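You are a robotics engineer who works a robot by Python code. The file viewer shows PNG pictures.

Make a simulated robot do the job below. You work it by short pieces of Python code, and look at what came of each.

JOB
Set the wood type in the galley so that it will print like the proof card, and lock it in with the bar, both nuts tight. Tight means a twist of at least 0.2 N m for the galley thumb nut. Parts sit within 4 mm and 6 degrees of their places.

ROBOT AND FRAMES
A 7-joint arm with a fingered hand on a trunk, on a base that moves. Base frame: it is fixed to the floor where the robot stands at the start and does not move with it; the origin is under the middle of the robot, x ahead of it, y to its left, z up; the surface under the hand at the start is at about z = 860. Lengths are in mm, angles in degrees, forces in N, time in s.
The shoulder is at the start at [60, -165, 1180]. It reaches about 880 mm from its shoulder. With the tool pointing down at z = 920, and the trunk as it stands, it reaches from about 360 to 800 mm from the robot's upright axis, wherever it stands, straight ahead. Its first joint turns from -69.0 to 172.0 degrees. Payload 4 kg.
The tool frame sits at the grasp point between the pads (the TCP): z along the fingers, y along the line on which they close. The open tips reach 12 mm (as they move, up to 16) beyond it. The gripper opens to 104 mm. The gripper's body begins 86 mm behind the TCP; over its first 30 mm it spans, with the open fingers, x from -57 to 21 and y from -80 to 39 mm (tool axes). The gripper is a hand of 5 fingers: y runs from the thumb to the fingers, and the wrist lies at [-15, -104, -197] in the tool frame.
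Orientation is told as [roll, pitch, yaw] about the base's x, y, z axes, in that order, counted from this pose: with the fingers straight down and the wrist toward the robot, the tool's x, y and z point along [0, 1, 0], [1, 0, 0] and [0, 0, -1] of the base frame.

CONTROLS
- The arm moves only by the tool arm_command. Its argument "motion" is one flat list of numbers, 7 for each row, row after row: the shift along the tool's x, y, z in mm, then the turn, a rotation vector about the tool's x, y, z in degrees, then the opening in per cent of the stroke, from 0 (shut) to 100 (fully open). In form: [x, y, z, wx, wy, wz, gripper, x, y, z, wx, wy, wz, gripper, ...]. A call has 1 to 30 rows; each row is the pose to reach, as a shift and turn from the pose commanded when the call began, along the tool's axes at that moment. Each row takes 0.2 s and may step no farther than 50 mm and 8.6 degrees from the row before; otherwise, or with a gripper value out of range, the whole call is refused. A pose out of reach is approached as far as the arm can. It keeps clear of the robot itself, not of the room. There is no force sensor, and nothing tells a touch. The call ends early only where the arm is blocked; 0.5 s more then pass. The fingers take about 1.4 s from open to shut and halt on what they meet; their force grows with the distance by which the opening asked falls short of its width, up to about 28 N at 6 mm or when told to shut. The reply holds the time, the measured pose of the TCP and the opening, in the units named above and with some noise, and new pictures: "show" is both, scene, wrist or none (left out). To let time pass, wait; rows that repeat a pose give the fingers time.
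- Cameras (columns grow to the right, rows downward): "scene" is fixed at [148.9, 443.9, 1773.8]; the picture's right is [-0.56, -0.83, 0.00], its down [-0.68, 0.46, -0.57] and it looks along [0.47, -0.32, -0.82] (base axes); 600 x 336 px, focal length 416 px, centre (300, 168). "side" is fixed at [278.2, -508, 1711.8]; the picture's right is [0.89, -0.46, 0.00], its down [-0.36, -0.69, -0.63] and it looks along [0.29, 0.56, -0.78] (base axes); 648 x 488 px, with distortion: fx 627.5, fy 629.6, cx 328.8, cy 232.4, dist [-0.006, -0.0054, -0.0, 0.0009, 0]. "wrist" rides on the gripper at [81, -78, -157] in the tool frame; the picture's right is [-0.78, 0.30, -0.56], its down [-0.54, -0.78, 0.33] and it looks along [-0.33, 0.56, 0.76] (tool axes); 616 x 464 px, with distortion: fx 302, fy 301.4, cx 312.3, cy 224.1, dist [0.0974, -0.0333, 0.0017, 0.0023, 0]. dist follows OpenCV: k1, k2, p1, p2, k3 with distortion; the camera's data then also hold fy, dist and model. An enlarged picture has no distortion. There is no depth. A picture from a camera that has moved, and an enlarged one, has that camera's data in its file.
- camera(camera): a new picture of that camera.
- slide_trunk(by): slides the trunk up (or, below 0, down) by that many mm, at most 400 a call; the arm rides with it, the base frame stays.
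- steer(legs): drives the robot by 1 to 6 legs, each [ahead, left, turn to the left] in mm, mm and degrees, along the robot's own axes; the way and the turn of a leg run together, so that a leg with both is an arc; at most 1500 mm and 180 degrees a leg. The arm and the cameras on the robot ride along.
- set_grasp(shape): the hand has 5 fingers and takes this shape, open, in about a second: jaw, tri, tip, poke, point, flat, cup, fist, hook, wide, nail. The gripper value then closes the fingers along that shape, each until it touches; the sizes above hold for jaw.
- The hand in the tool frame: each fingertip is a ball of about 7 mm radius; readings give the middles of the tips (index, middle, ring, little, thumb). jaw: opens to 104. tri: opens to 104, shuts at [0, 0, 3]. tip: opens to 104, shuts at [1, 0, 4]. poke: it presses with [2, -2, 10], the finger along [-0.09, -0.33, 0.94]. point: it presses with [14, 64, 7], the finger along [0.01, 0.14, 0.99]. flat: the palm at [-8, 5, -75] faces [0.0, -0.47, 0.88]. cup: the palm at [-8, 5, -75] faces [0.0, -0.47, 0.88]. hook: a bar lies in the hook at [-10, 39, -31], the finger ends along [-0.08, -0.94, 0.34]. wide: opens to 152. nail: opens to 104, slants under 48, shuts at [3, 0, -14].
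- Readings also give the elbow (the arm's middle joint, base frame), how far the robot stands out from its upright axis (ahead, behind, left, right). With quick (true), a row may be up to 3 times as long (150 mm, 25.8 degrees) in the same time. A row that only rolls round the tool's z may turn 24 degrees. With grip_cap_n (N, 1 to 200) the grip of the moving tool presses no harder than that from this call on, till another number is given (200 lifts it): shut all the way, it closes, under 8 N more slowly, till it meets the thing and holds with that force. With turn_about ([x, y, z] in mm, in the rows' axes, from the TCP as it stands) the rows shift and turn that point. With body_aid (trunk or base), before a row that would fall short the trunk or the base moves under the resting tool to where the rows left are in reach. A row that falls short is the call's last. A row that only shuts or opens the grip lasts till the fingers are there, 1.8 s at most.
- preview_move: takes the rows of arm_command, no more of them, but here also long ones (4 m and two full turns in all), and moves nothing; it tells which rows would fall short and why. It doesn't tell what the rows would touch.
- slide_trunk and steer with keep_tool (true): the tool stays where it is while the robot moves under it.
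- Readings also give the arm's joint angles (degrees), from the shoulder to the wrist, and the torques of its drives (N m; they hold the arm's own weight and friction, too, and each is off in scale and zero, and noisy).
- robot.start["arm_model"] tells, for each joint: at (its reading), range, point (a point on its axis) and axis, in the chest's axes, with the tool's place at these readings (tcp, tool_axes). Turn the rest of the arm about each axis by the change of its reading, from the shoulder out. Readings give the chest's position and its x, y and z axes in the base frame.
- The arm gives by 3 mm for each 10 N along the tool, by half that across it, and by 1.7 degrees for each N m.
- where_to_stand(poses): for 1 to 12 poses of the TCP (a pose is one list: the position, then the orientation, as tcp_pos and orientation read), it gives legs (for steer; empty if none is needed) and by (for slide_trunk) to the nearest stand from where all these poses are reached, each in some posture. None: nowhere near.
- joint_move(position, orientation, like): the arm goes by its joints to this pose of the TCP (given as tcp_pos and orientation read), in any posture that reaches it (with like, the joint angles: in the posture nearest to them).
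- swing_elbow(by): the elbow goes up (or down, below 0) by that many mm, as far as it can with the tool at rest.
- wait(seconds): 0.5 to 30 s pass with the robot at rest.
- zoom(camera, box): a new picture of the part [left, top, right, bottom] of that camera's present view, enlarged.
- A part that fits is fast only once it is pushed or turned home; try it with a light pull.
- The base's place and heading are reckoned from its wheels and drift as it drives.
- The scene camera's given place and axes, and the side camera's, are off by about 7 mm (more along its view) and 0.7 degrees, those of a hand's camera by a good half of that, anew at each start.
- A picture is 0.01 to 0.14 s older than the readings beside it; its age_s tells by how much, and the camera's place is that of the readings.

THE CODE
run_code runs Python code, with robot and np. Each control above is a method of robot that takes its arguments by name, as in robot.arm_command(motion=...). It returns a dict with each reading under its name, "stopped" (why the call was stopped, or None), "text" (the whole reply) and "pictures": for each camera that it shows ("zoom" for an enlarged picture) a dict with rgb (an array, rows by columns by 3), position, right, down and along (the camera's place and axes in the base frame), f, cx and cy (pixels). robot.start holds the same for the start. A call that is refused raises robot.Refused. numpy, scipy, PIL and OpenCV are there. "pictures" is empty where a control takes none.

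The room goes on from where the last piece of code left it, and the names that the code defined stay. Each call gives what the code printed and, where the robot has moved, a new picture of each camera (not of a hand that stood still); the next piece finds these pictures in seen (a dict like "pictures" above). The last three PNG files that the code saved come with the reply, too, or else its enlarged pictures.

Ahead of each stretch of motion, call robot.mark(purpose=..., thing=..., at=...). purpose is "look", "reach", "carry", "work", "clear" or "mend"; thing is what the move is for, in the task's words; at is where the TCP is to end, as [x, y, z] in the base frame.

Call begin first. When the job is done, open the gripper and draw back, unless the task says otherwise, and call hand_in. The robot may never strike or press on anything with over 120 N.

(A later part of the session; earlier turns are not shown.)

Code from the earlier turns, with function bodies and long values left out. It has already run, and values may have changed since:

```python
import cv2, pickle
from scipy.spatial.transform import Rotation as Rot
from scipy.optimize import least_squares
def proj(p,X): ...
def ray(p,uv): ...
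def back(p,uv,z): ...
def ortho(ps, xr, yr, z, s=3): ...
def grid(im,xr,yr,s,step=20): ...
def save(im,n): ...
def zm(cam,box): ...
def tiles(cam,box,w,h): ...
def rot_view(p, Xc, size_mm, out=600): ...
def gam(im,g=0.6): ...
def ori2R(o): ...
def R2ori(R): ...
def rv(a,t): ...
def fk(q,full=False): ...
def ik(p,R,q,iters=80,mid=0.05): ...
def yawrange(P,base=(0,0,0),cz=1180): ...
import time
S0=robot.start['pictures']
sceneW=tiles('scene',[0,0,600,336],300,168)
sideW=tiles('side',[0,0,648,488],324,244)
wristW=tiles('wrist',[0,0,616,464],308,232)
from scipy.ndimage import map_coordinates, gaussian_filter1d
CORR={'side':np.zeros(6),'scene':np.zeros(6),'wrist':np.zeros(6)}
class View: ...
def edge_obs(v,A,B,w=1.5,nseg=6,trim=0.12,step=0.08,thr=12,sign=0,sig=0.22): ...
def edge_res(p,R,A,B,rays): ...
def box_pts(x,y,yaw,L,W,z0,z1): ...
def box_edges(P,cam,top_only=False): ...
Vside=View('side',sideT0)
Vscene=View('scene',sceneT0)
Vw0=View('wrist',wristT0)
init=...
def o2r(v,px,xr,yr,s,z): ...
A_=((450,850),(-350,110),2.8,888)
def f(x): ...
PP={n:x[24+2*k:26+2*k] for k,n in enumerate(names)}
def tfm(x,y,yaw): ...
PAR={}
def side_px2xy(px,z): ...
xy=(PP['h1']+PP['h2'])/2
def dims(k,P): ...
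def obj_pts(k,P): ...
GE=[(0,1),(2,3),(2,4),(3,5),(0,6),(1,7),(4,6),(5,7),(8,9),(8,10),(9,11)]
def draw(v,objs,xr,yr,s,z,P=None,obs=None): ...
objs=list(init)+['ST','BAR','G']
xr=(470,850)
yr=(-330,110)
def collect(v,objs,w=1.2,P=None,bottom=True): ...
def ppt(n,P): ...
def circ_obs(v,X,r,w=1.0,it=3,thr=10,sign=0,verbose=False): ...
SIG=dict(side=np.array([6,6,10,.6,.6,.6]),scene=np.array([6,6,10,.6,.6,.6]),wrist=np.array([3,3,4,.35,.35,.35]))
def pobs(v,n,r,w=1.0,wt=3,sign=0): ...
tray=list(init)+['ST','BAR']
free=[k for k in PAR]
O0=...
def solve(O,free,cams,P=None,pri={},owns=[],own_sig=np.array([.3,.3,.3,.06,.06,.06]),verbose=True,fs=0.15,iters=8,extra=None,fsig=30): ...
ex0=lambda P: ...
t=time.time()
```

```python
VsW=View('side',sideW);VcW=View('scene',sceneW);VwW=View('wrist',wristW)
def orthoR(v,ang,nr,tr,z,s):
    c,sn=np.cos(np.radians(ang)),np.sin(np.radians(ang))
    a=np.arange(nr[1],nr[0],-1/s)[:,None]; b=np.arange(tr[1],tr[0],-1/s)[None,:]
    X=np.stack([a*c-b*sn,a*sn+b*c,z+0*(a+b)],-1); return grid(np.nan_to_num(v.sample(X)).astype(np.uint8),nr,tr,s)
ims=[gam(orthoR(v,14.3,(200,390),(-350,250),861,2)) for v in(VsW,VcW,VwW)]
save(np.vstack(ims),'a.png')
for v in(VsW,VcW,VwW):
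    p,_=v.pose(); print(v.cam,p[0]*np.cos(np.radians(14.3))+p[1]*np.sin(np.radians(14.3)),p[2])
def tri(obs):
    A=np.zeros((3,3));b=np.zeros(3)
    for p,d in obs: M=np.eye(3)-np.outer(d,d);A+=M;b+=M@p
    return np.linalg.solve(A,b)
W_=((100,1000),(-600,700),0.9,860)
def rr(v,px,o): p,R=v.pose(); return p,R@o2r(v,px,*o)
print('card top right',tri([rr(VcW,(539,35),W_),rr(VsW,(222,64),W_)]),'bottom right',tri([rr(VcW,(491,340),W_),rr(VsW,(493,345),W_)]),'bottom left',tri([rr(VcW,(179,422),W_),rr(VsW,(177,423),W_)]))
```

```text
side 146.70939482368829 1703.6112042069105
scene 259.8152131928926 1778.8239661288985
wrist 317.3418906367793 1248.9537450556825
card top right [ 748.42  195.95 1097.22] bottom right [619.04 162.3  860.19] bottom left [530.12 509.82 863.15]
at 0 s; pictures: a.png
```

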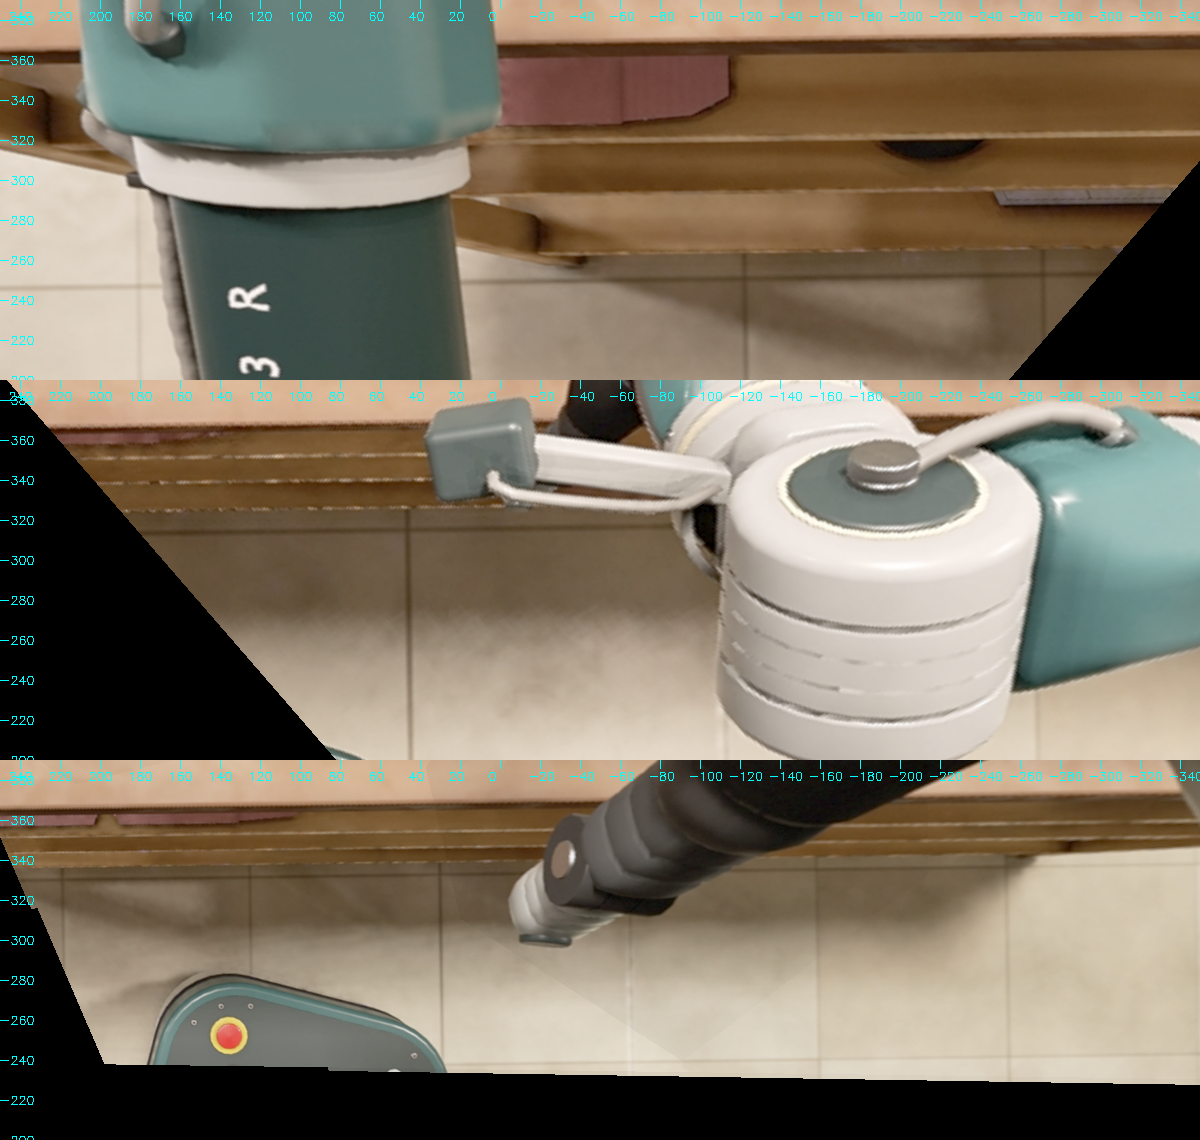

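```python
GT=lambda d,l,z=0,P=PAR: tfm(P['gx'],P['gy'],P['gyaw'])(-d,l,z)
need={'F':(GT,0)}
def xyz(k): return (PAR[k+'.x'],PAR[k+'.y'],885)
locs={'F':xyz('F'),'I2':xyz('I2'),'R2':xyz('R2'),'Y':xyz('Y'),'gF':GT(22,24,890),'gR':GT(22,91,890),'gY':GT(85,91,890),'gA':GT(85,-65,890),'s1':GT(127,75,890),'s2':GT(127,-75,890)}
n_=np.array([np.cos(np.radians(14.7)),np.sin(np.radians(14.7))]); t_=np.array([-n_[1],n_[0]])
for sl,cz in[(-20,1180),(40,1180),(100,1180),(40,1260),(40,1100)]:
    b=100*n_+sl*t_; print(sl,cz,b)
    print('   ',{k:(lambda r: None if r is None else (r[0][0],r[1][0]))(yawrange(P,(b[0],b[1],14.7),cz)) for k,P in locs.items()})
```

```text
-20 1180 [101.8    6.03]
    {'F': (-140, 130), 'I2': (-110, 80), 'R2': (-110, 220), 'Y': (-140, 150), 'gF': (-80, 250), 'gR': (-70, 210), 'gY': (-60, 260), 'gA': (-50, 270), 's1': (-50, 270), 's2': (-30, 270)}
40 1180 [86.58 64.07]
    {'F': (-130, 110), 'I2': (-100, 60), 'R2': (-120, 210), 'Y': (-140, 130), 'gF': (-70, 260), 'gR': (-80, 250), 'gY': (-60, 270), 'gA': (-50, 270), 's1': (-40, 270), 's2': (-40, 10)}
100 1180 [ 71.35 122.1 ]
    {'F': (-120, 90), 'I2': (-90, 40), 'R2': (-130, 200), 'Y': (-130, 120), 'gF': (-70, 260), 'gR': (-80, 250), 'gY': (-50, 270), 'gA': (-50, 270), 's1': (-40, 270), 's2': None}
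40 1260 [86.58 64.07]
    {'F': (-120, 100), 'I2': (-100, 50), 'R2': (-120, 210), 'Y': (-120, 120), 'gF': (-70, 250), 'gR': (-80, 250), 'gY': (-60, 270), 'gA': (-50, 270), 's1': (-40, 270), 's2': (-50, 270)}
40 1100 [86.58 64.07]
    {'F': (-130, 110), 'I2': (-110, 70), 'R2': (-120, 210), 'Y': (-130, 140), 'gF': (-90, 260), 'gR': (-90, 250), 'gY': (-80, 270), 'gA': (-100, 270), 's1': (-70, 270), 's2': (-100, -10)}
at 0 s; pictures: none, as the robot has not moved
```

```python
LOG=[]
def rd(r,show=True):
    global last
    last=r; LOG.append({k:v for k,v in r.items() if k not in('pictures','text')})
    if show: print('t',r['t'],'stop',r['stopped'],'tcp',r['tcp_pos'],r['orientation'],'w',r['gripper_width'],'q',r['joint angles'])
    return r
robot.mark(purpose='reach',thing='wood type on the tray',at=[394,253,1092])
r=rd(robot.set_grasp(shape='tip')); print(r['text'])
r=rd(robot.steer(legs=[[101,-8,14.7]])); print(r['text'])
save(zm('wrist',[230,150,400,410])['rgb'],'a.png')
```

```text
t 0.9 stop None tcp [345.7, 165.8, 1091.4] [0.1, 0.0, 0.0] w 103.3 q [110.5, -1.2, -82.7, 117.2, 78.4, -104.1, 115.9]
t: 0.9
tcp_pos: [345.7, 165.8, 1091.4]
orientation: [0.1, 0.0, 0.0]
gripper_width: 103.3
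shape: tip
fingertips: [[-0.1, 57.8, 3.4], [-9.1, -2.9, -43.5], [-24.9, -8.0, -50.1], [-35.9, -9.3, -55.6], [-0.2, -59.3, 2.5]]
joint angles: [110.5, -1.2, -82.7, 117.2, 78.4, -104.1, 115.9]
joint torques: [8.93, 2.01, 5.18, -2.21, -0.59, -0.14, 0.16]
elbow: [378.2, -139.6, 1302.2]
trunk travel left (down, up): [-675.0, 235.0]
robot x, y, heading: [0.3, -6.7, -0.1]
stands out: [457.0, 240.0, 240.0, 240.0]
chest position: [3.3, -1.0, 1180.2]
chest axes: [[1.0, 0.0, -0.0022], [0.0, 1.0, 0.0005], [0.0022, -0.0005, 1.0]]
t 2.7 stop None tcp [399.3, 252.9, 1090.5] [0.1, 0.1, 14.6] w 103.9 q [110.5, -1.1, -82.7, 117.1, 78.4, -104.0, 115.8]
t: 2.7
tcp_pos: [399.3, 252.9, 1090.5]
orientation: [0.1, 0.1, 14.6]
gripper_width: 103.9
shape: tip
fingertips: [[-0.5, 57.9, 1.8], [-9.0, -3.8, -46.6], [-25.5, -7.2, -54.7], [-35.3, -7.5, -61.9], [0.0, -60.4, 1.7]]
joint angles: [110.5, -1.1, -82.7, 117.1, 78.4, -104.0, 115.8]
joint torques: [9.37, 1.76, 5.34, -1.69, -0.54, -0.16, 0.18]
elbow: [504.8, -33.1, 1301.9]
trunk travel left (down, up): [-675.0, 235.0]
robot x, y, heading: [103.0, 8.4, 14.9]
stands out: [458.0, 240.0, 240.0, 240.0]
chest position: [108.9, 5.7, 1180.0]
chest axes: [[0.9671, 0.2544, -0.0027], [-0.2544, 0.9671, 0.0005], [0.0027, 0.0002, 1.0]]
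at 3 s; pictures: scene, wrist, side, a.png
```

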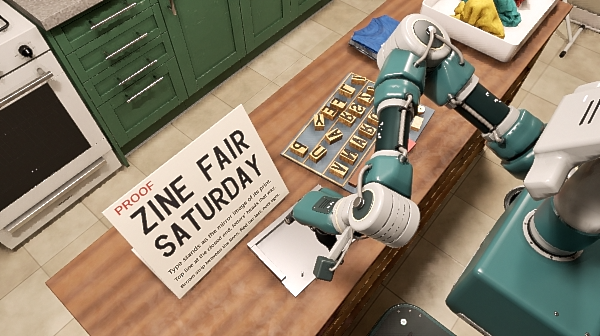

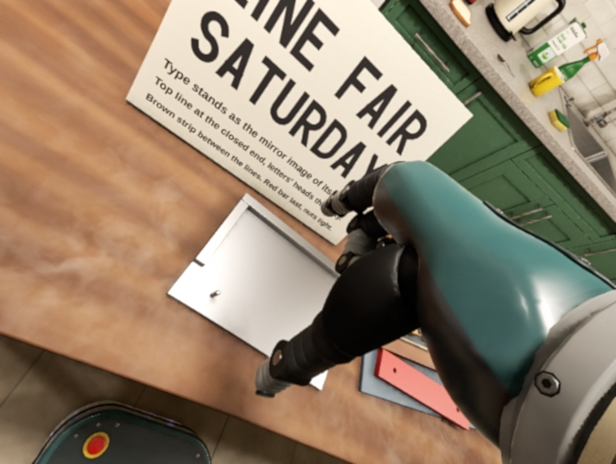

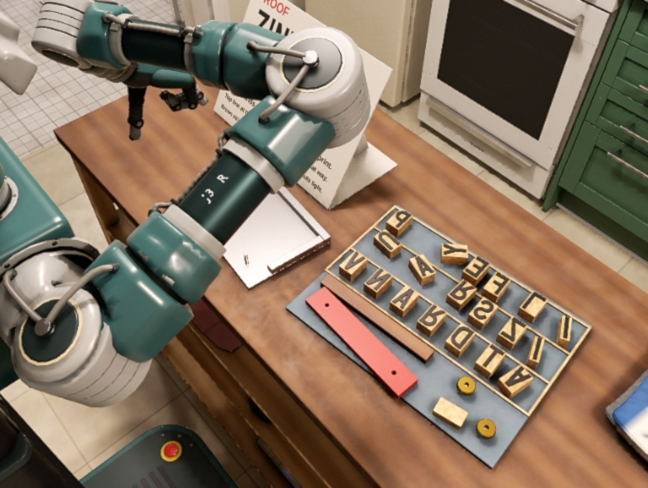

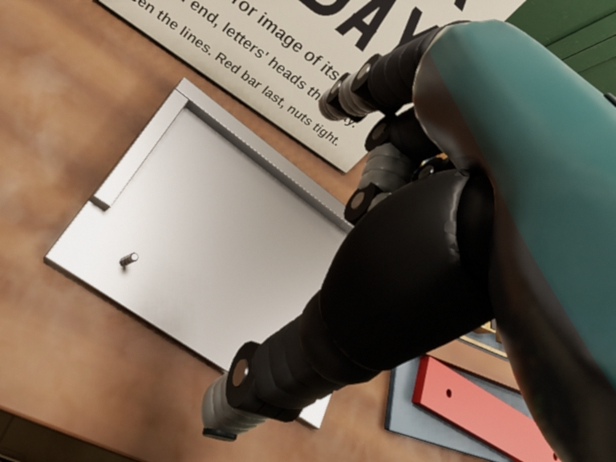

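```python
def cur():
    return np.array(last['tcp_pos'],float),ori2R(last['orientation'])
def wview(box,w=104,h=78):
    v=View('wrist',tiles('wrist',box,w,h)); v.tcp,v.Rt=cur(); v.piv=v.tcp.copy(); v.tips=np.array(last['fingertips']); v.wd=last['gripper_width']; return v
Vw1=wview([150,165,480,440])
Vw0.piv=np.array([0,0,1180.]); Vw0.sig=np.array([8,8,.5,.08,.08,.6])
t=time.time()
a=zm('wrist',[240,335,310,405]); b=zm('wrist',[305,170,385,240])
save(np.hstack([gam(a['rgb']),gam(b['rgb'])]),'a.png')
save(np.hstack([gam(zm('side',[115,75,223,156])['rgb'],0.5)]),'b.png')
save(draw(Vw1,['G','BAR','ST'],(370,620),(-60,340),3,870),'c.png')
```

```text
at 3 s; pictures: a.png, b.png, c.png
```

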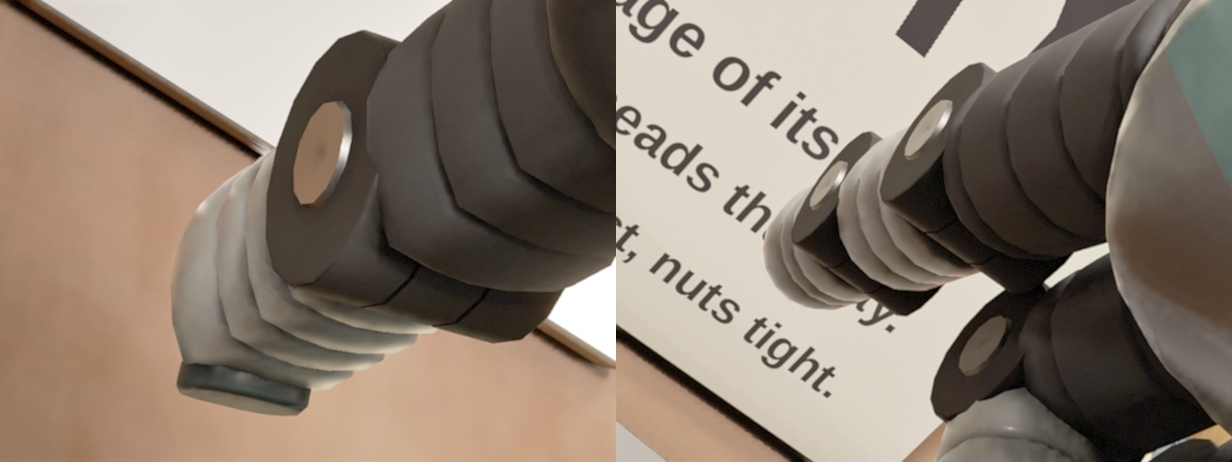

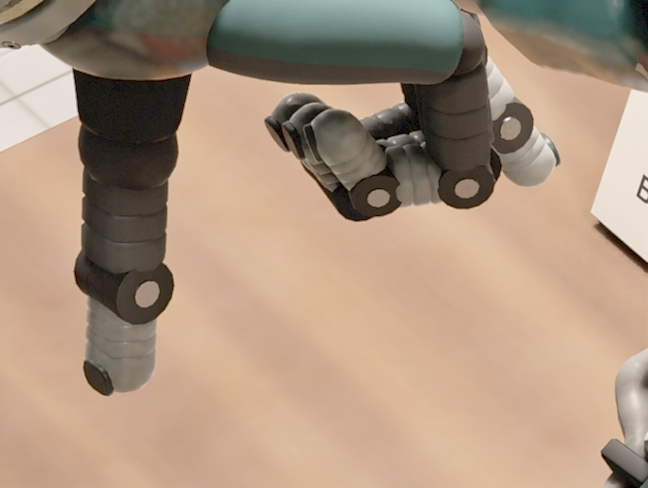

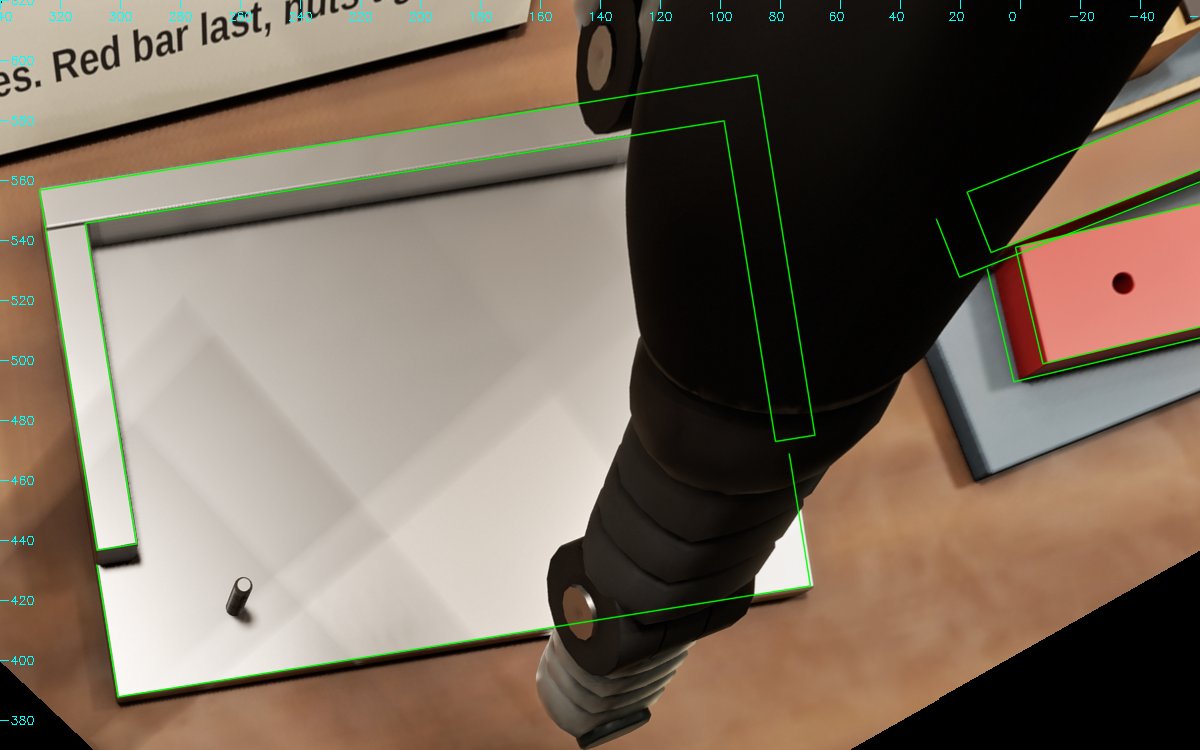

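```python
CMD=[np.array(last['tcp_pos'],float),ori2R(last['orientation'])]; YAW=last['orientation'][2]; GRIP=100.
def RY(yaw): return ori2R([0,0,yaw])
def pct(mm): return float(np.clip(mm/104*100,0,100))
def mkrows(W):
    # W: absolute (pos, R or yaw, grip%) in commanded space
    out=[]; prev=np.zeros(3)
    for p,R,g in W:
        if np.ndim(R)==0: R=RY(R)
        w=np.degrees(Rot.from_matrix(CMD[1].T@R).as_rotvec()); n=np.linalg.norm(w)
        if n>1e-6:
            alt=w*(1-360/n)
            if np.linalg.norm(alt-prev)<np.linalg.norm(w-prev): w=alt
        prev=w; out+=list(CMD[1].T@(np.array(p)-CMD[0]))+list(w)+[g]
    return [round(float(a),3) for a in out]
def run(W,show='none',**kw):
    global CMD,YAW,GRIP
    for i in range(0,len(W),30):
        Wi=W[i:i+30]; a=dict(motion=mkrows(Wi),**kw)
        if show!='none' and i+30>=len(W): a['show']=show
        r=rd(robot.arm_command(**a),False)
        p,R,g=Wi[-1]; YAW=R if np.ndim(R)==0 else YAW; CMD=[np.array(p,float),RY(R) if np.ndim(R)==0 else R]; GRIP=g
        m,Rm=cur()
        print('t',r['t'],'tcp',r['tcp_pos'],r['orientation'],'err',m-CMD[0],np.degrees(Rot.from_matrix(Rm@CMD[1].T).as_rotvec()),'w',r['gripper_width'],'tips',r['fingertips'][0],r['fingertips'][4],'q',np.round(r['joint angles']).astype(int),'cz',r['chest position'][2])
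        if r['stopped']: print('STOPPED',r['stopped'],r['text']); raise RuntimeError('stopped')
    return r
def prev(W):
    r=robot.preview_move(motion=mkrows(W[:30])); return r['text']
def trap(N,k=3):
    v=np.ones(N); k=min(k,N//2)
    for i in range(k): v[i]=v[N-1-i]=np.sin((i+1)/(k+1)*np.pi/2)**1.5
    return np.cumsum(v)/v.sum()
def arc(p1,yaw1,g1=None,ztop=None,up=(),down=(),vmax=44,wmax=8.4,p0=None,yaw0=None,g0=None):
    p0=np.array(CMD[0] if p0 is None else p0,float); yaw0=YAW if yaw0 is None else yaw0; g0=GRIP if g0 is None else g0; g1=g0 if g1 is None else g1
    p1=np.array(p1,float); W=[(p0+[0,0,u],yaw0,g0) for u in up]
    a=p0+[0,0,up[-1] if len(up) else 0]; b=p1+[0,0,down[0] if len(down) else 0]
    for N in range(2,80):
        s=trap(N); P=a+s[:,None]*(b-a)
        if ztop is not None:
            u=np.arange(1,N+1)/N; base=a[2]+(b[2]-a[2])*s
            P[:,2]=base+np.maximum(ztop-base,0)*np.clip(np.sin(np.pi*u)*1.6,0,1)
        if np.linalg.norm(np.diff(np.vstack([a,P]),axis=0),axis=1).max()<=vmax and np.diff(np.r_[0,s]).max()*abs(yaw1-yaw0)<=wmax: break
    W+=[(P[i],yaw0+s[i]*(yaw1-yaw0),g0+(g1-g0)*min(1,s[i]*1.4)) for i in range(N)]
    W+=[(p1+[0,0,d],yaw1,g1) for d in list(down[1:])+([0] if len(down) else [])]
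    return W
tgt=[PAR['SP.x'],PAR['SP.y'],907]
W=arc(tgt,PAR['SP.a']+90,pct(38),down=(12,)); print(len(W),prev(W))
```

```text
17 would fall short: row 6, 7, 8, 9, 10, 11, 12, 13, 14, 15, 16, 17 (row 6: joint 4 at its end (1 is at the shoulder); short by 6.0 mm and 0.0 degrees; another posture of the arm reaches the last pose; with body_aid the robot looks for a place from which the rows are in reach)
fingertips at the last pose, as now bent (base frame): [[644.0, -228.0, 906.0], [595.0, -267.0, 955.0], [600.0, -283.0, 963.0], [605.0, -293.0, 970.0], [542.0, -287.0, 906.0]]
at 3 s; pictures: scene, wrist, side
```

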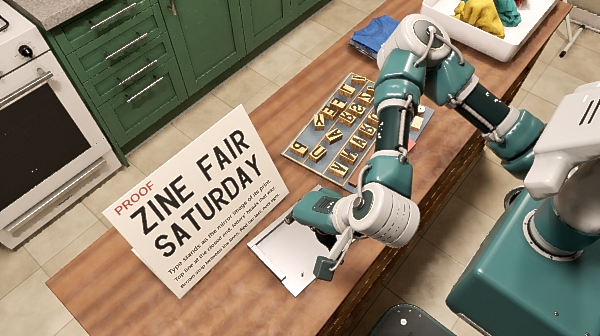

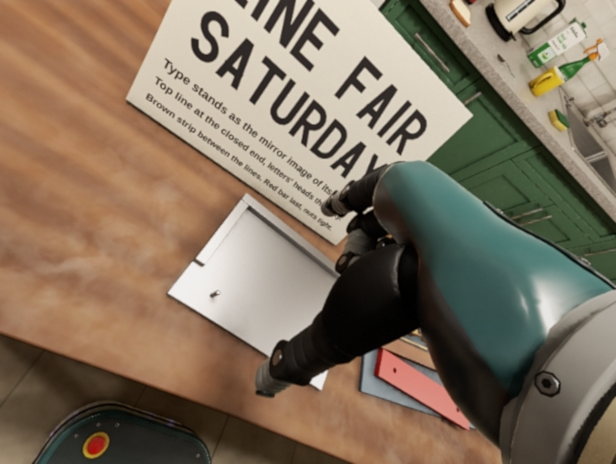

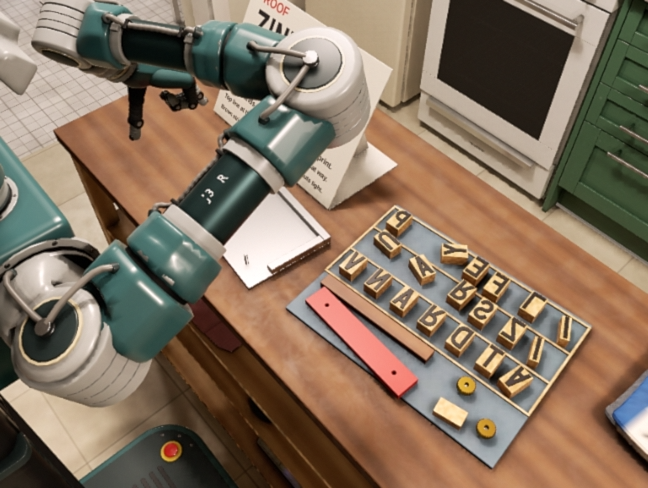

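```python
def arc(p1,yaw1,g1=None,ztop=None,up=(),down=(),vmax=44,wmax=8.4,p0=None,yaw0=None,g0=None,bow=(0,0,0)):
    p0=np.array(CMD[0] if p0 is None else p0,float); yaw0=YAW if yaw0 is None else yaw0; g0=GRIP if g0 is None else g0; g1=g0 if g1 is None else g1
    p1=np.array(p1,float); W=[(p0+[0,0,u],yaw0,g0) for u in up]
    a=p0+[0,0,up[-1] if len(up) else 0]; b=p1+[0,0,down[0] if len(down) else 0]
    for N in range(2,80):
        s=trap(N); P=a+s[:,None]*(b-a)+(4*s*(1-s))[:,None]*np.array(bow)
        if ztop is not None:
            u=np.arange(1,N+1)/N; base=P[:,2].copy()
            P[:,2]=base+np.maximum(ztop-base,0)*np.clip(np.sin(np.pi*u)*1.6,0,1)
        if np.linalg.norm(np.diff(np.vstack([a,P]),axis=0),axis=1).max()<=vmax and np.diff(np.r_[0,s]).max()*abs(yaw1-yaw0)<=wmax: break
    W+=[(P[i],yaw0+s[i]*(yaw1-yaw0),g0+(g1-g0)*min(1,s[i]*1.4)) for i in range(N)]
    W+=[(p1+[0,0,d],yaw1,g1) for d in list(down[1:])+([0] if len(down) else [])]
    return W
W=arc(tgt,PAR['SP.a']+90,pct(38),down=(12,),bow=(85,20,-20)); tx=prev(W); print(len(W),tx)
if 'fall short' not in tx.split('\n')[0] or 'no row' in tx:
    robot.mark(purpose='reach',thing='blank spacer block',at=[float(a) for a in tgt])
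    run(W)
```

```text
19 every row is in reach
fingertips at the last pose, as now bent (base frame): [[644.0, -228.0, 906.0], [595.0, -267.0, 955.0], [600.0, -283.0, 963.0], [605.0, -293.0, 970.0], [542.0, -287.0, 906.0]]
t 7.7 tcp [592.8, -257.4, 909.3] [0.1, 0.2, 30.2] err [-2.09  1.02  2.3 ] [-0.01  0.22  0.49] w 37.9 tips [0.1, 26.7, 4.8] [0.4, -26.8, 3.1] q [ 100  103 -111  121   78  -44    5] cz 1179.4
at 8 s; pictures: scene, wrist, side
```

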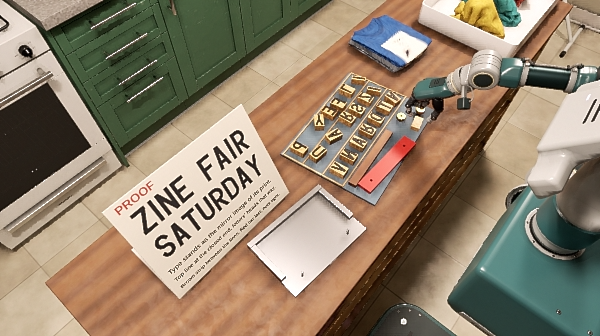

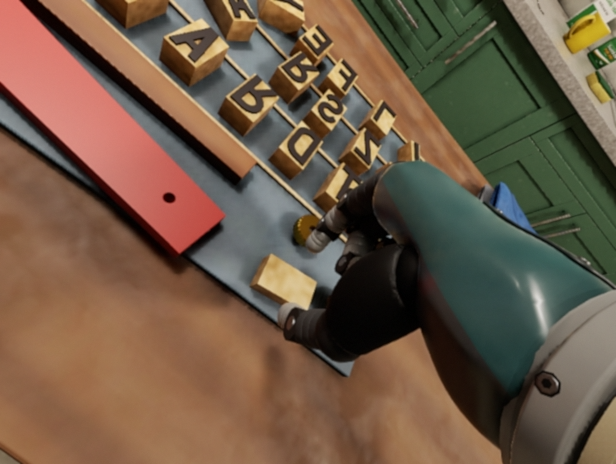

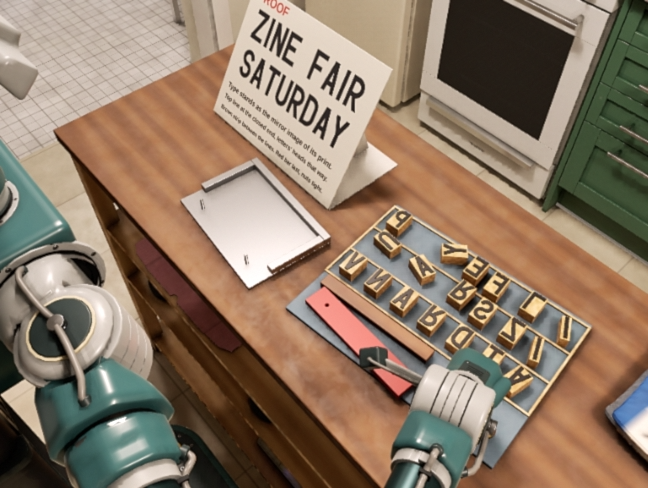

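```python
Vw2=wview([10,0,400,380])
VsG=View('side',tiles('side',[175,150,340,292],108,81)); VcG=View('scene',tiles('scene',[243,180,372,302],100,56))
WC=np.array([81,-78,-157.]); 
PALM=np.array([(616,230),(500,200),(440,165),(400,155),(375,165),(350,190),(330,235),(332,270),(322,300),(322,350),(350,368),(420,335),(450,400),(500,464),(616,464)],np.float32)
def wnative(v,X):
    p,R=v.pose(); q=dict(S0['wrist'],position=p,right=R[:,0],down=R[:,1],along=R[:,2]); return proj(q,X)
def segd(u,a,b):
    t=np.clip(((u-a)@(b-a))/((b-a)@(b-a)),0,1); return np.linalg.norm(u-a-t[:,None]*(b-a),axis=1)
def handmask(v,X):
    u=wnative(v,X); m=np.array([cv2.pointPolygonTest(PALM,(float(a),float(b)),False)>=0 for a,b in u])
    ti=wnative(v,v.tcp+v.tips[[0,4]]@v.Rt.T)
    return m|(segd(u,ti[0],np.array([385,190.]))<17)|(segd(u,ti[1],np.array([350,325.]))<22)
def occluded(p,X,others,P):
    m=np.zeros(len(X),bool)
    for k in others:
        if k=='G':
            T=tfm(P['gx'],P['gy'],P['gyaw']); w,t,D=P['gW'],P['gT'],P['gD']
            bx=[(*T(t/2,0,0)[:2],P['gyaw'],t,2*(w+t),P['zg'],P['zw'])]+[(*T(-D/2,sg*(w+t/2),0)[:2],P['gyaw'],D,t,P['zg'],P['zw']) for sg in(1,-1)]
        else:
            Q=obj_pts(k,P); L,W_,h=dims(k,P); bx=[(*Q[:4,:2].mean(0),P[k+'.a'],L,W_,Q[4,2],Q[0,2])]
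        for x,y,a,L,W_,z0,z1 in bx:
            Rz=rv([0,0,1],np.radians(a)); c=np.array([x,y,(z0+z1)/2]); hh=np.array([L,W_,z1-z0])/2-0.05
            o=(X-c)@Rz; d=(p-X)@Rz; d[np.abs(d)<1e-9]=1e-9; t1=(-hh-o)/d; t2=(hh-o)/d
            tn=np.minimum(t1,t2).max(1); tf=np.maximum(t1,t2).min(1); m|=(tf>np.maximum(tn,0.003))
    return m
def collect(v,objs,w=1.2,P=None,bottom=True,occ=None):
    P=P or PAR; p,R=v.pose(); O=[]; occ=objs if occ is None else occ
    for k in objs:
        Q=obj_pts(k,P); c=Q[:4].mean(0); near=[o for o in occ if o!=k and np.linalg.norm(obj_pts(o,P)[:4].mean(0)-c)<(260 if (o in('G','ST','BAR') or k in('G','ST','BAR')) else 110)]
        for i,j in (GE if k=='G' else box_edges(Q,p,not bottom)):
            sign=0
            if k not in('G','ST','BAR') and i<4:
                n=np.cross(Q[j]-Q[i],(Q[i]+Q[j])/2-p); sign=1 if n@(c-Q[i])>0 else -1
            L=np.linalg.norm(Q[i]-Q[j])
            r=edge_obs(v,Q[i],Q[j],w=w,nseg=int(np.clip(L/6,2,14)),sign=sign,thr=8)
            if not len(r): continue
            d=r@R.T; e=(Q[j]-Q[i])/L; b=d@e; t=(((p-Q[i])@e)-b*(d@(p-Q[i])))/(1-b*b); X=Q[i]+t[:,None]*e
            bad=occluded(p,X,near,P)
            if v.cam=='wrist' and hasattr(v,'tips'): bad|=handmask(v,X)
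            if (~bad).any(): O.append(('e',v,k,i,j,r[~bad],1.0 if (i<4 or k=='G') else 0.5))
    return O
def drawn(v,objs,box,s=3,P=None,extra=()):
    # overlay in an undistorted virtual picture of the view
    P=P or PAR; p,R=v.pose(); f0={'wrist':302,'side':627.5,'scene':416.2}[v.cam]; cx,cy=S0[v.cam]['cx'],S0[v.cam]['cy']
    xs=(np.arange(box[0],box[2],1/s)-cx)/f0; ys=(np.arange(box[1],box[3],1/s)-cy)/f0
    X=p+300*(xs[None,:,None]*R[:,0]+ys[:,None,None]*R[:,1]+R[:,2]); im=gam(np.nan_to_num(v.sample(X)).astype(np.uint8),0.8)
    def px(X): c=R.T@(X-p); return (int((c[0]/c[2]*f0+cx-box[0])*s*16),int((c[1]/c[2]*f0+cy-box[1])*s*16))
    for k in objs:
        Q=obj_pts(k,P)
        for i,j in (GE if k=='G' else box_edges(Q,p)): cv2.line(im,px(Q[i]),px(Q[j]),(0,255,0),1,cv2.LINE_AA,4)
    for X,r in extra: cv2.circle(im,px(X),int(r*f0/np.linalg.norm(X-p)*s*16),(255,0,255),1,cv2.LINE_AA,4)
    return im
def balls(v,r=7.5): return [(v.tcp+v.Rt@v.tips[i],r) for i in(0,4)]
save(drawn(Vw2,tray,[10,0,400,380],3,extra=balls(Vw2)),'a.png')
m,Rm=cur(); tips=np.array(last['fingertips'])
Vh=View('scene',tiles('scene',[385,70,485,140],100,56))
save(drawn(Vh,['SP'],[395,75,475,135],12,extra=balls(Vw2)),'b.png')
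```

```text
at 8 s; pictures: a.png, b.png
```

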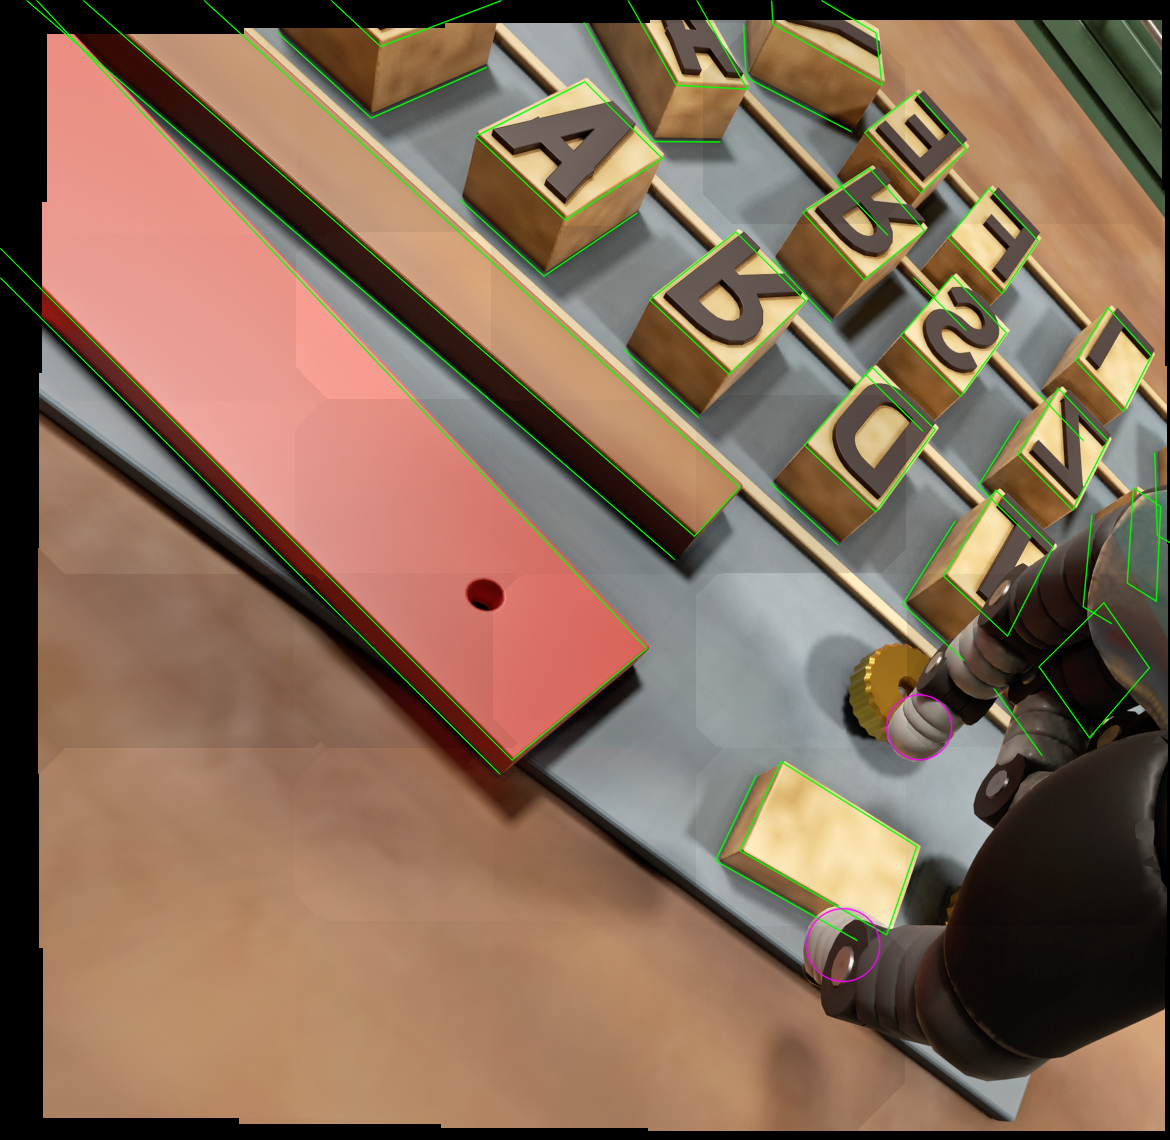

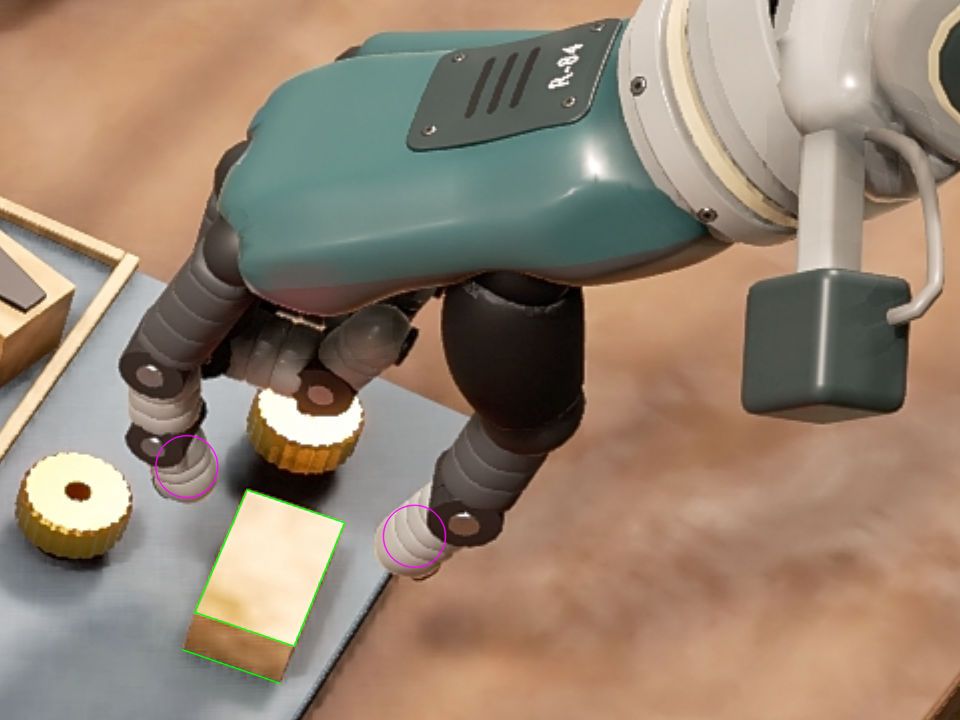

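```python
def pobs(v,n,r,w=1.0,wt=3,sign=0,quiet=True):
    c=circ_obs(v,ppt(n,PAR),r,w,sign=sign)
    if c is None or c[3]>0.2: return []
    if not quiet: print(v.cam,n,c[1],round(c[2],2),round(c[3],2))
    return [('p',v,n,c[0],wt)]
OW=np.array([.25,.25,.25,.05,.05,.05])
for w in(1.5,0.7):
    Oa=collect(VsG,['G'],w)+collect(VcG,['G'],w)+collect(Vw1,['G','BAR'],w,occ=tray)+collect(Vw2,tray,w)
    for v,ns in((VsG,['s1','s2']),(VcG,['s1','s2']),(Vw1,['s1'])):
        for n in ns: Oa+=pobs(v,n,2.0,w,sign=-1,quiet=False)
    Oa+=pobs(Vw2,'h2',3.5,w,sign=1,quiet=False)+pobs(Vw1,'h1',3.5,w,sign=1,quiet=False)
    s=solve(O0+Oa,free,['side','scene','wrist'],pri={'L':(42,0.3)},extra=ex0,owns=[Vw0,Vw1,Vw2],own_sig=OW)
print({k:round(v,2) for k,v in PAR.items() if '.' not in k},CORR,[v.own for v in(Vw0,Vw1,Vw2)])
print(s['sd'][len(free):].reshape(-1,6),s['sdp']['zt'],s['sdp']['SP.x'],s['sdp']['gx'])
save(drawn(Vw2,['SP'],[240,200,360,350],8,extra=balls(Vw2)),'a.png')
save(drawn(Vh,['SP'],[402,100,442,135],24,extra=balls(Vw2)),'b.png')
```

```text
side s1 [418.6  261.62 889.42] 1.97 0.04
side s2 [442.27 113.46 889.42] 2.0 0.02
scene s1 [418.75 261.59 889.42] 2.02 0.04
scene s2 [442.38 113.53 889.42] 1.97 0.04
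wrist s1 [418.92 261.35 889.42] 2.04 0.02
wrist h2 [ 556.26 -171.56  877.13] 3.62 0.03
wrist h1 [521.52 -28.01 877.13] 3.55 0.04
n 2241 med 0.054 frac>0.4 0.07 prior 16.7 it 5
side s1 [420.31 262.11 889.63] 1.97 0.05
side s2 [443.97 113.99 889.63] 1.99 0.04
scene s1 [420.32 262.06 889.63] 2.02 0.04
scene s2 [443.98 113.99 889.63] 1.97 0.05
wrist s1 [420.34 262.1  889.63] 2.03 0.02
wrist h2 [ 557.29 -171.29  877.46] 3.58 0.02
wrist h1 [522.73 -25.39 877.46] 3.53 0.04
n 2235 med 0.053 frac>0.4 0.05 prior 16.5 it 6
{'zt': 865.69, 'zb': 886.5, 'L': 41.95, 'W': 25.92, 'WI': 13.88, 'WS': 23.87, 'zsp': 879.26, 'zstrip': 879.22, 'zbar': 877.39, 'Lst': 207.78, 'Wst': 21.33, 'Lbar': 209.18, 'Wbar': 39.17, 'zg': 865.27, 'zw': 879.12, 'gW': 105.51, 'gT': 12.78, 'gD': 105.65, 'gF': 150.77, 'gx': 558.45, 'gy': 208.27, 'gyaw': 9.09, 'zs': 889.57, 'sD': 127.6, 'sW': 74.98, 'znut': 881.43, 'hb': 75.01, 'hbo': 0.02} {'side': array([-0.4 , -0.05, 10.99,  0.46, -0.03, -0.42]), 'scene': array([-9.31, -3.62, -4.01, -0.43,  0.18,  0.4 ]), 'wrist': array([ 1.  ,  1.31,  0.37, -0.18, -0.12, -0.35])} [array([-0.59,  0.95,  0.97, -0.  , -0.03, -0.05]), array([ 0.01, -0.06, -0.07,  0.05, -0.01,  0.05]), array([-0.02,  0.04, -0.18, -0.01, -0.02, -0.04])]
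[[2.64 2.36 3.13 0.02 0.05 0.05]
 [2.34 2.2  3.21 0.02 0.04 0.06]
 [2.29 2.16 2.86 0.05 0.05 0.06]
 [0.73 0.81 0.34 0.05 0.04 0.04]
 [0.25 0.25 0.21 0.04 0.04 0.04]
 [0.25 0.25 0.21 0.04 0.04 0.04]] 2.857650554486879 2.1817637687361016 2.0195684999248087
at 8 s; pictures: a.png, b.png
```

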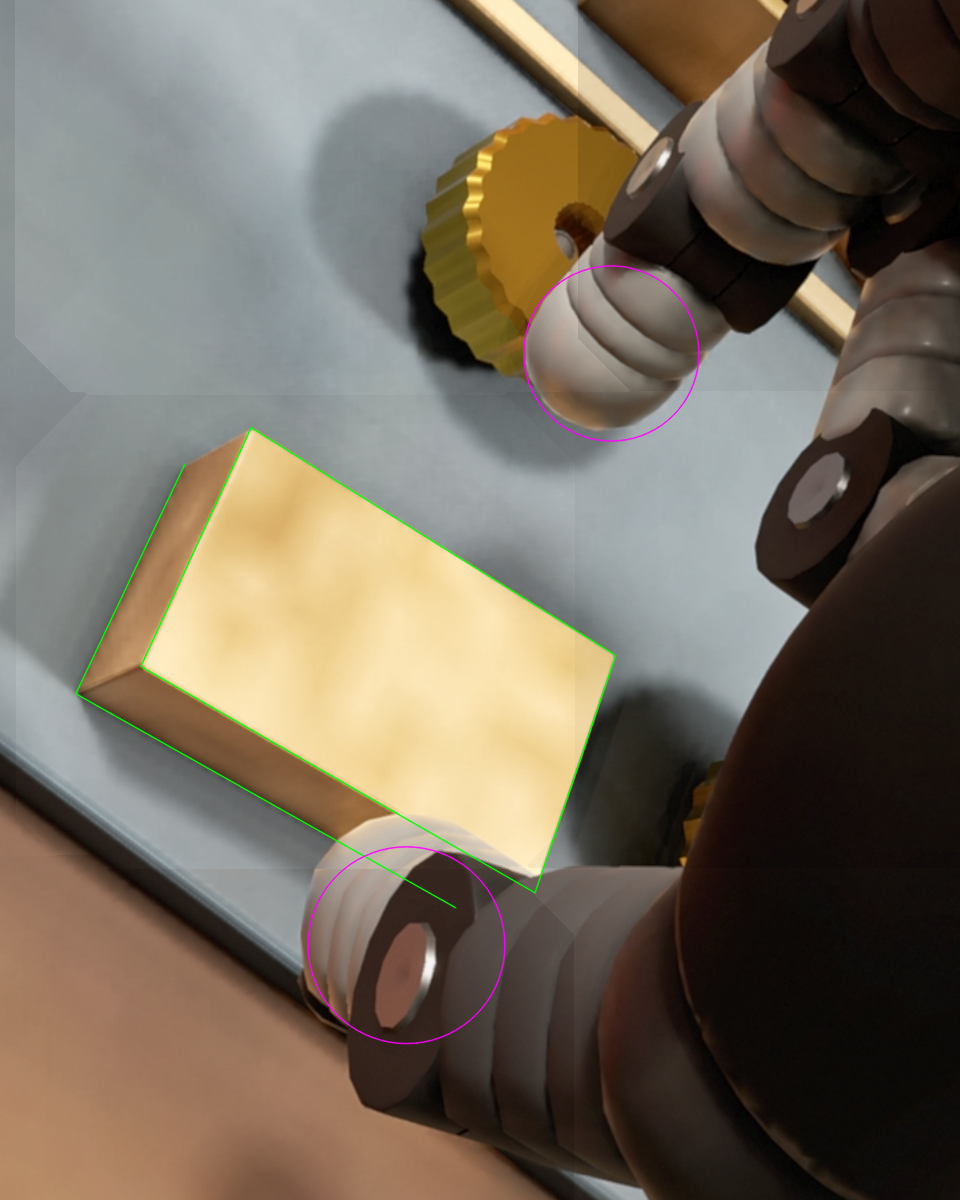

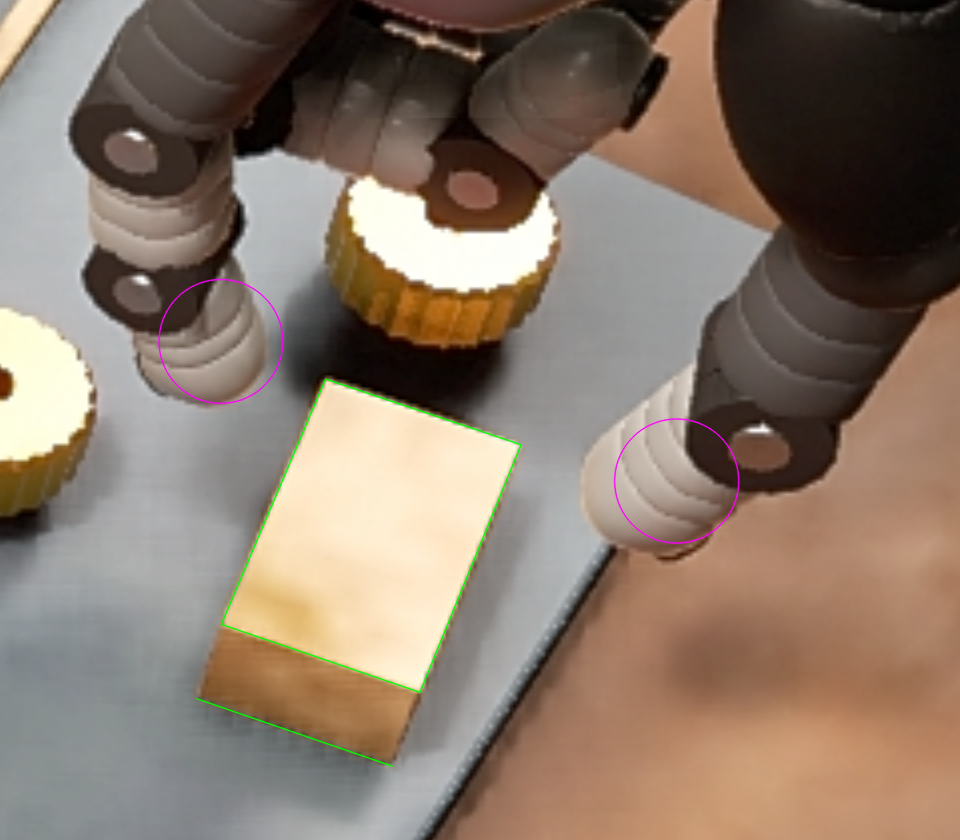

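```python
def vray(v,px,box,s):
    f0={'wrist':302,'side':627.5,'scene':416.2}[v.cam]; c=np.array([(px[0]/s+box[0]-S0[v.cam]['cx'])/f0,(px[1]/s+box[1]-S0[v.cam]['cy'])/f0,1]); return c/np.linalg.norm(c)
Ot=[];pri={'L':(42,0.3)}; ftip=[]
for n,i,pw,pc in(('ti',0,(604,349),(206,345)),('tt',4,(406,920),(648,487))):
    X=Vw2.tcp+Vw2.Rt@Vw2.tips[i]
    for a,e in zip(X,'xyz'): PAR[n+'.'+e]=a; pri[n+'.'+e]=(a,0.7); ftip.append(n+'.'+e)
    Ot+=[('p',Vw2,n,vray(Vw2,pw,(240,200),8),0.7),('p',Vh,n,vray(Vh,pc,(402,100),24),0.5)]
s=solve(O0+Oa+Ot,free+ftip,['side','scene','wrist'],pri=pri,extra=ex0,owns=[Vw0,Vw1,Vw2],own_sig=OW,iters=12)
print({k:round(v,2) for k,v in PAR.items() if '.' not in k},CORR,[v.own for v in(Vw0,Vw1,Vw2)])
print(s['e'][-8:],s['sdp']['zt'],s['sdp']['SP.x'],s['sdp']['gx'])
for n in('ti','tt'): print(n,Vw2.Rt.T@(ppt(n,PAR)-Vw2.tcp))
Q=obj_pts('SP',PAR); print('SP in tool',Vw2.Rt.T@(Q[:4].mean(0)-Vw2.tcp),[PAR['SP'+e] for e in('.x','.y','.a')])
```

```text
n 2243 med 0.052 frac>0.4 0.05 prior 17.8 it 6
{'zt': 867.68, 'zb': 888.5, 'L': 41.98, 'W': 25.94, 'WI': 13.89, 'WS': 23.89, 'zsp': 881.26, 'zstrip': 881.22, 'zbar': 879.39, 'Lst': 207.93, 'Wst': 21.35, 'Lbar': 209.34, 'Wbar': 39.2, 'zg': 867.26, 'zw': 881.12, 'gW': 105.59, 'gT': 12.78, 'gD': 105.73, 'gF': 150.87, 'gx': 556.87, 'gy': 208.01, 'gyaw': 9.08, 'zs': 891.58, 'sD': 127.69, 'sW': 75.04, 'znut': 883.43, 'hb': 75.06, 'hbo': 0.02} {'side': array([-1.75, -0.54,  8.02,  0.46, -0.02, -0.41]), 'scene': array([-8.25, -3.86, -7.03, -0.43,  0.18,  0.4 ]), 'wrist': array([ 1.43,  1.76, -2.37, -0.18, -0.11, -0.34])} [array([-0.63,  0.43,  1.01, -0.  , -0.03, -0.05]), array([ 0.02, -0.08, -0.03,  0.05, -0.02,  0.05]), array([-0.04,  0.06, -0.22, -0.01, -0.02, -0.04])]
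[ 0.05 -0.03 -0.01  0.29 -0.05  0.03  0.58 -0.28] 0.7918486648708679 0.6156075442055922 0.6395558581483934
ti [ 0.07 26.39  4.9 ]
tt [  0.42 -26.33   3.1 ]
SP in tool [-2.01  1.74 28.03] [595.2034949991603, -258.27427183941353, -60.284406327075416]
at 8 s; pictures: none, as the robot has not moved
```

```python
def err():
    m,Rm=cur(); return m-CMD[0],Rm@CMD[1].T
def comp(p,R,e=None):
    ep,eR=err() if e is None else e
    if np.ndim(R)==0: R=RY(R)
    return np.array(p,float)-ep,eR.T@R
def line(p1,R1,fr,g=None,p0=None,R0=None):
    p0=CMD[0] if p0 is None else p0; R0=CMD[1] if R0 is None else R0; g=GRIP if g is None else g
    w=Rot.from_matrix(R1@R0.T).as_rotvec(); W=[]
    for f in fr:
        fl,fz=(f if isinstance(f,tuple) else (f,f))
        W.append((p0+(p1-p0)*[fl,fl,fz],Rot.from_rotvec(w*fl).as_matrix()@R0,g))
    return W
p1,R1=comp([PAR['SP.x'],PAR['SP.y'],881.6],PAR['SP.a']+90); YAW=PAR['SP.a']+90
W=line(p1,R1,[(.7,.25),(1,.6),(1,.87),(1,1)])
robot.mark(purpose='reach',thing='blank spacer block',at=[595.2,-258.3,881.6])
run(W+[(p1,R1,0)],grip_cap_n=10)
```

```text
t 10.2 tcp [597.4, -258.6, 881.7] [-0.1, -0.1, 29.7] err [0.1  0.69 2.4 ] [-0.05  0.09  0.48] w 21.9 tips [-0.1, 16.7, 3.7] [0.6, -16.9, 3.2] q [  97  101 -114  120   74  -39    8] cz 1179.4
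at 10 s; pictures: scene, wrist, side
```

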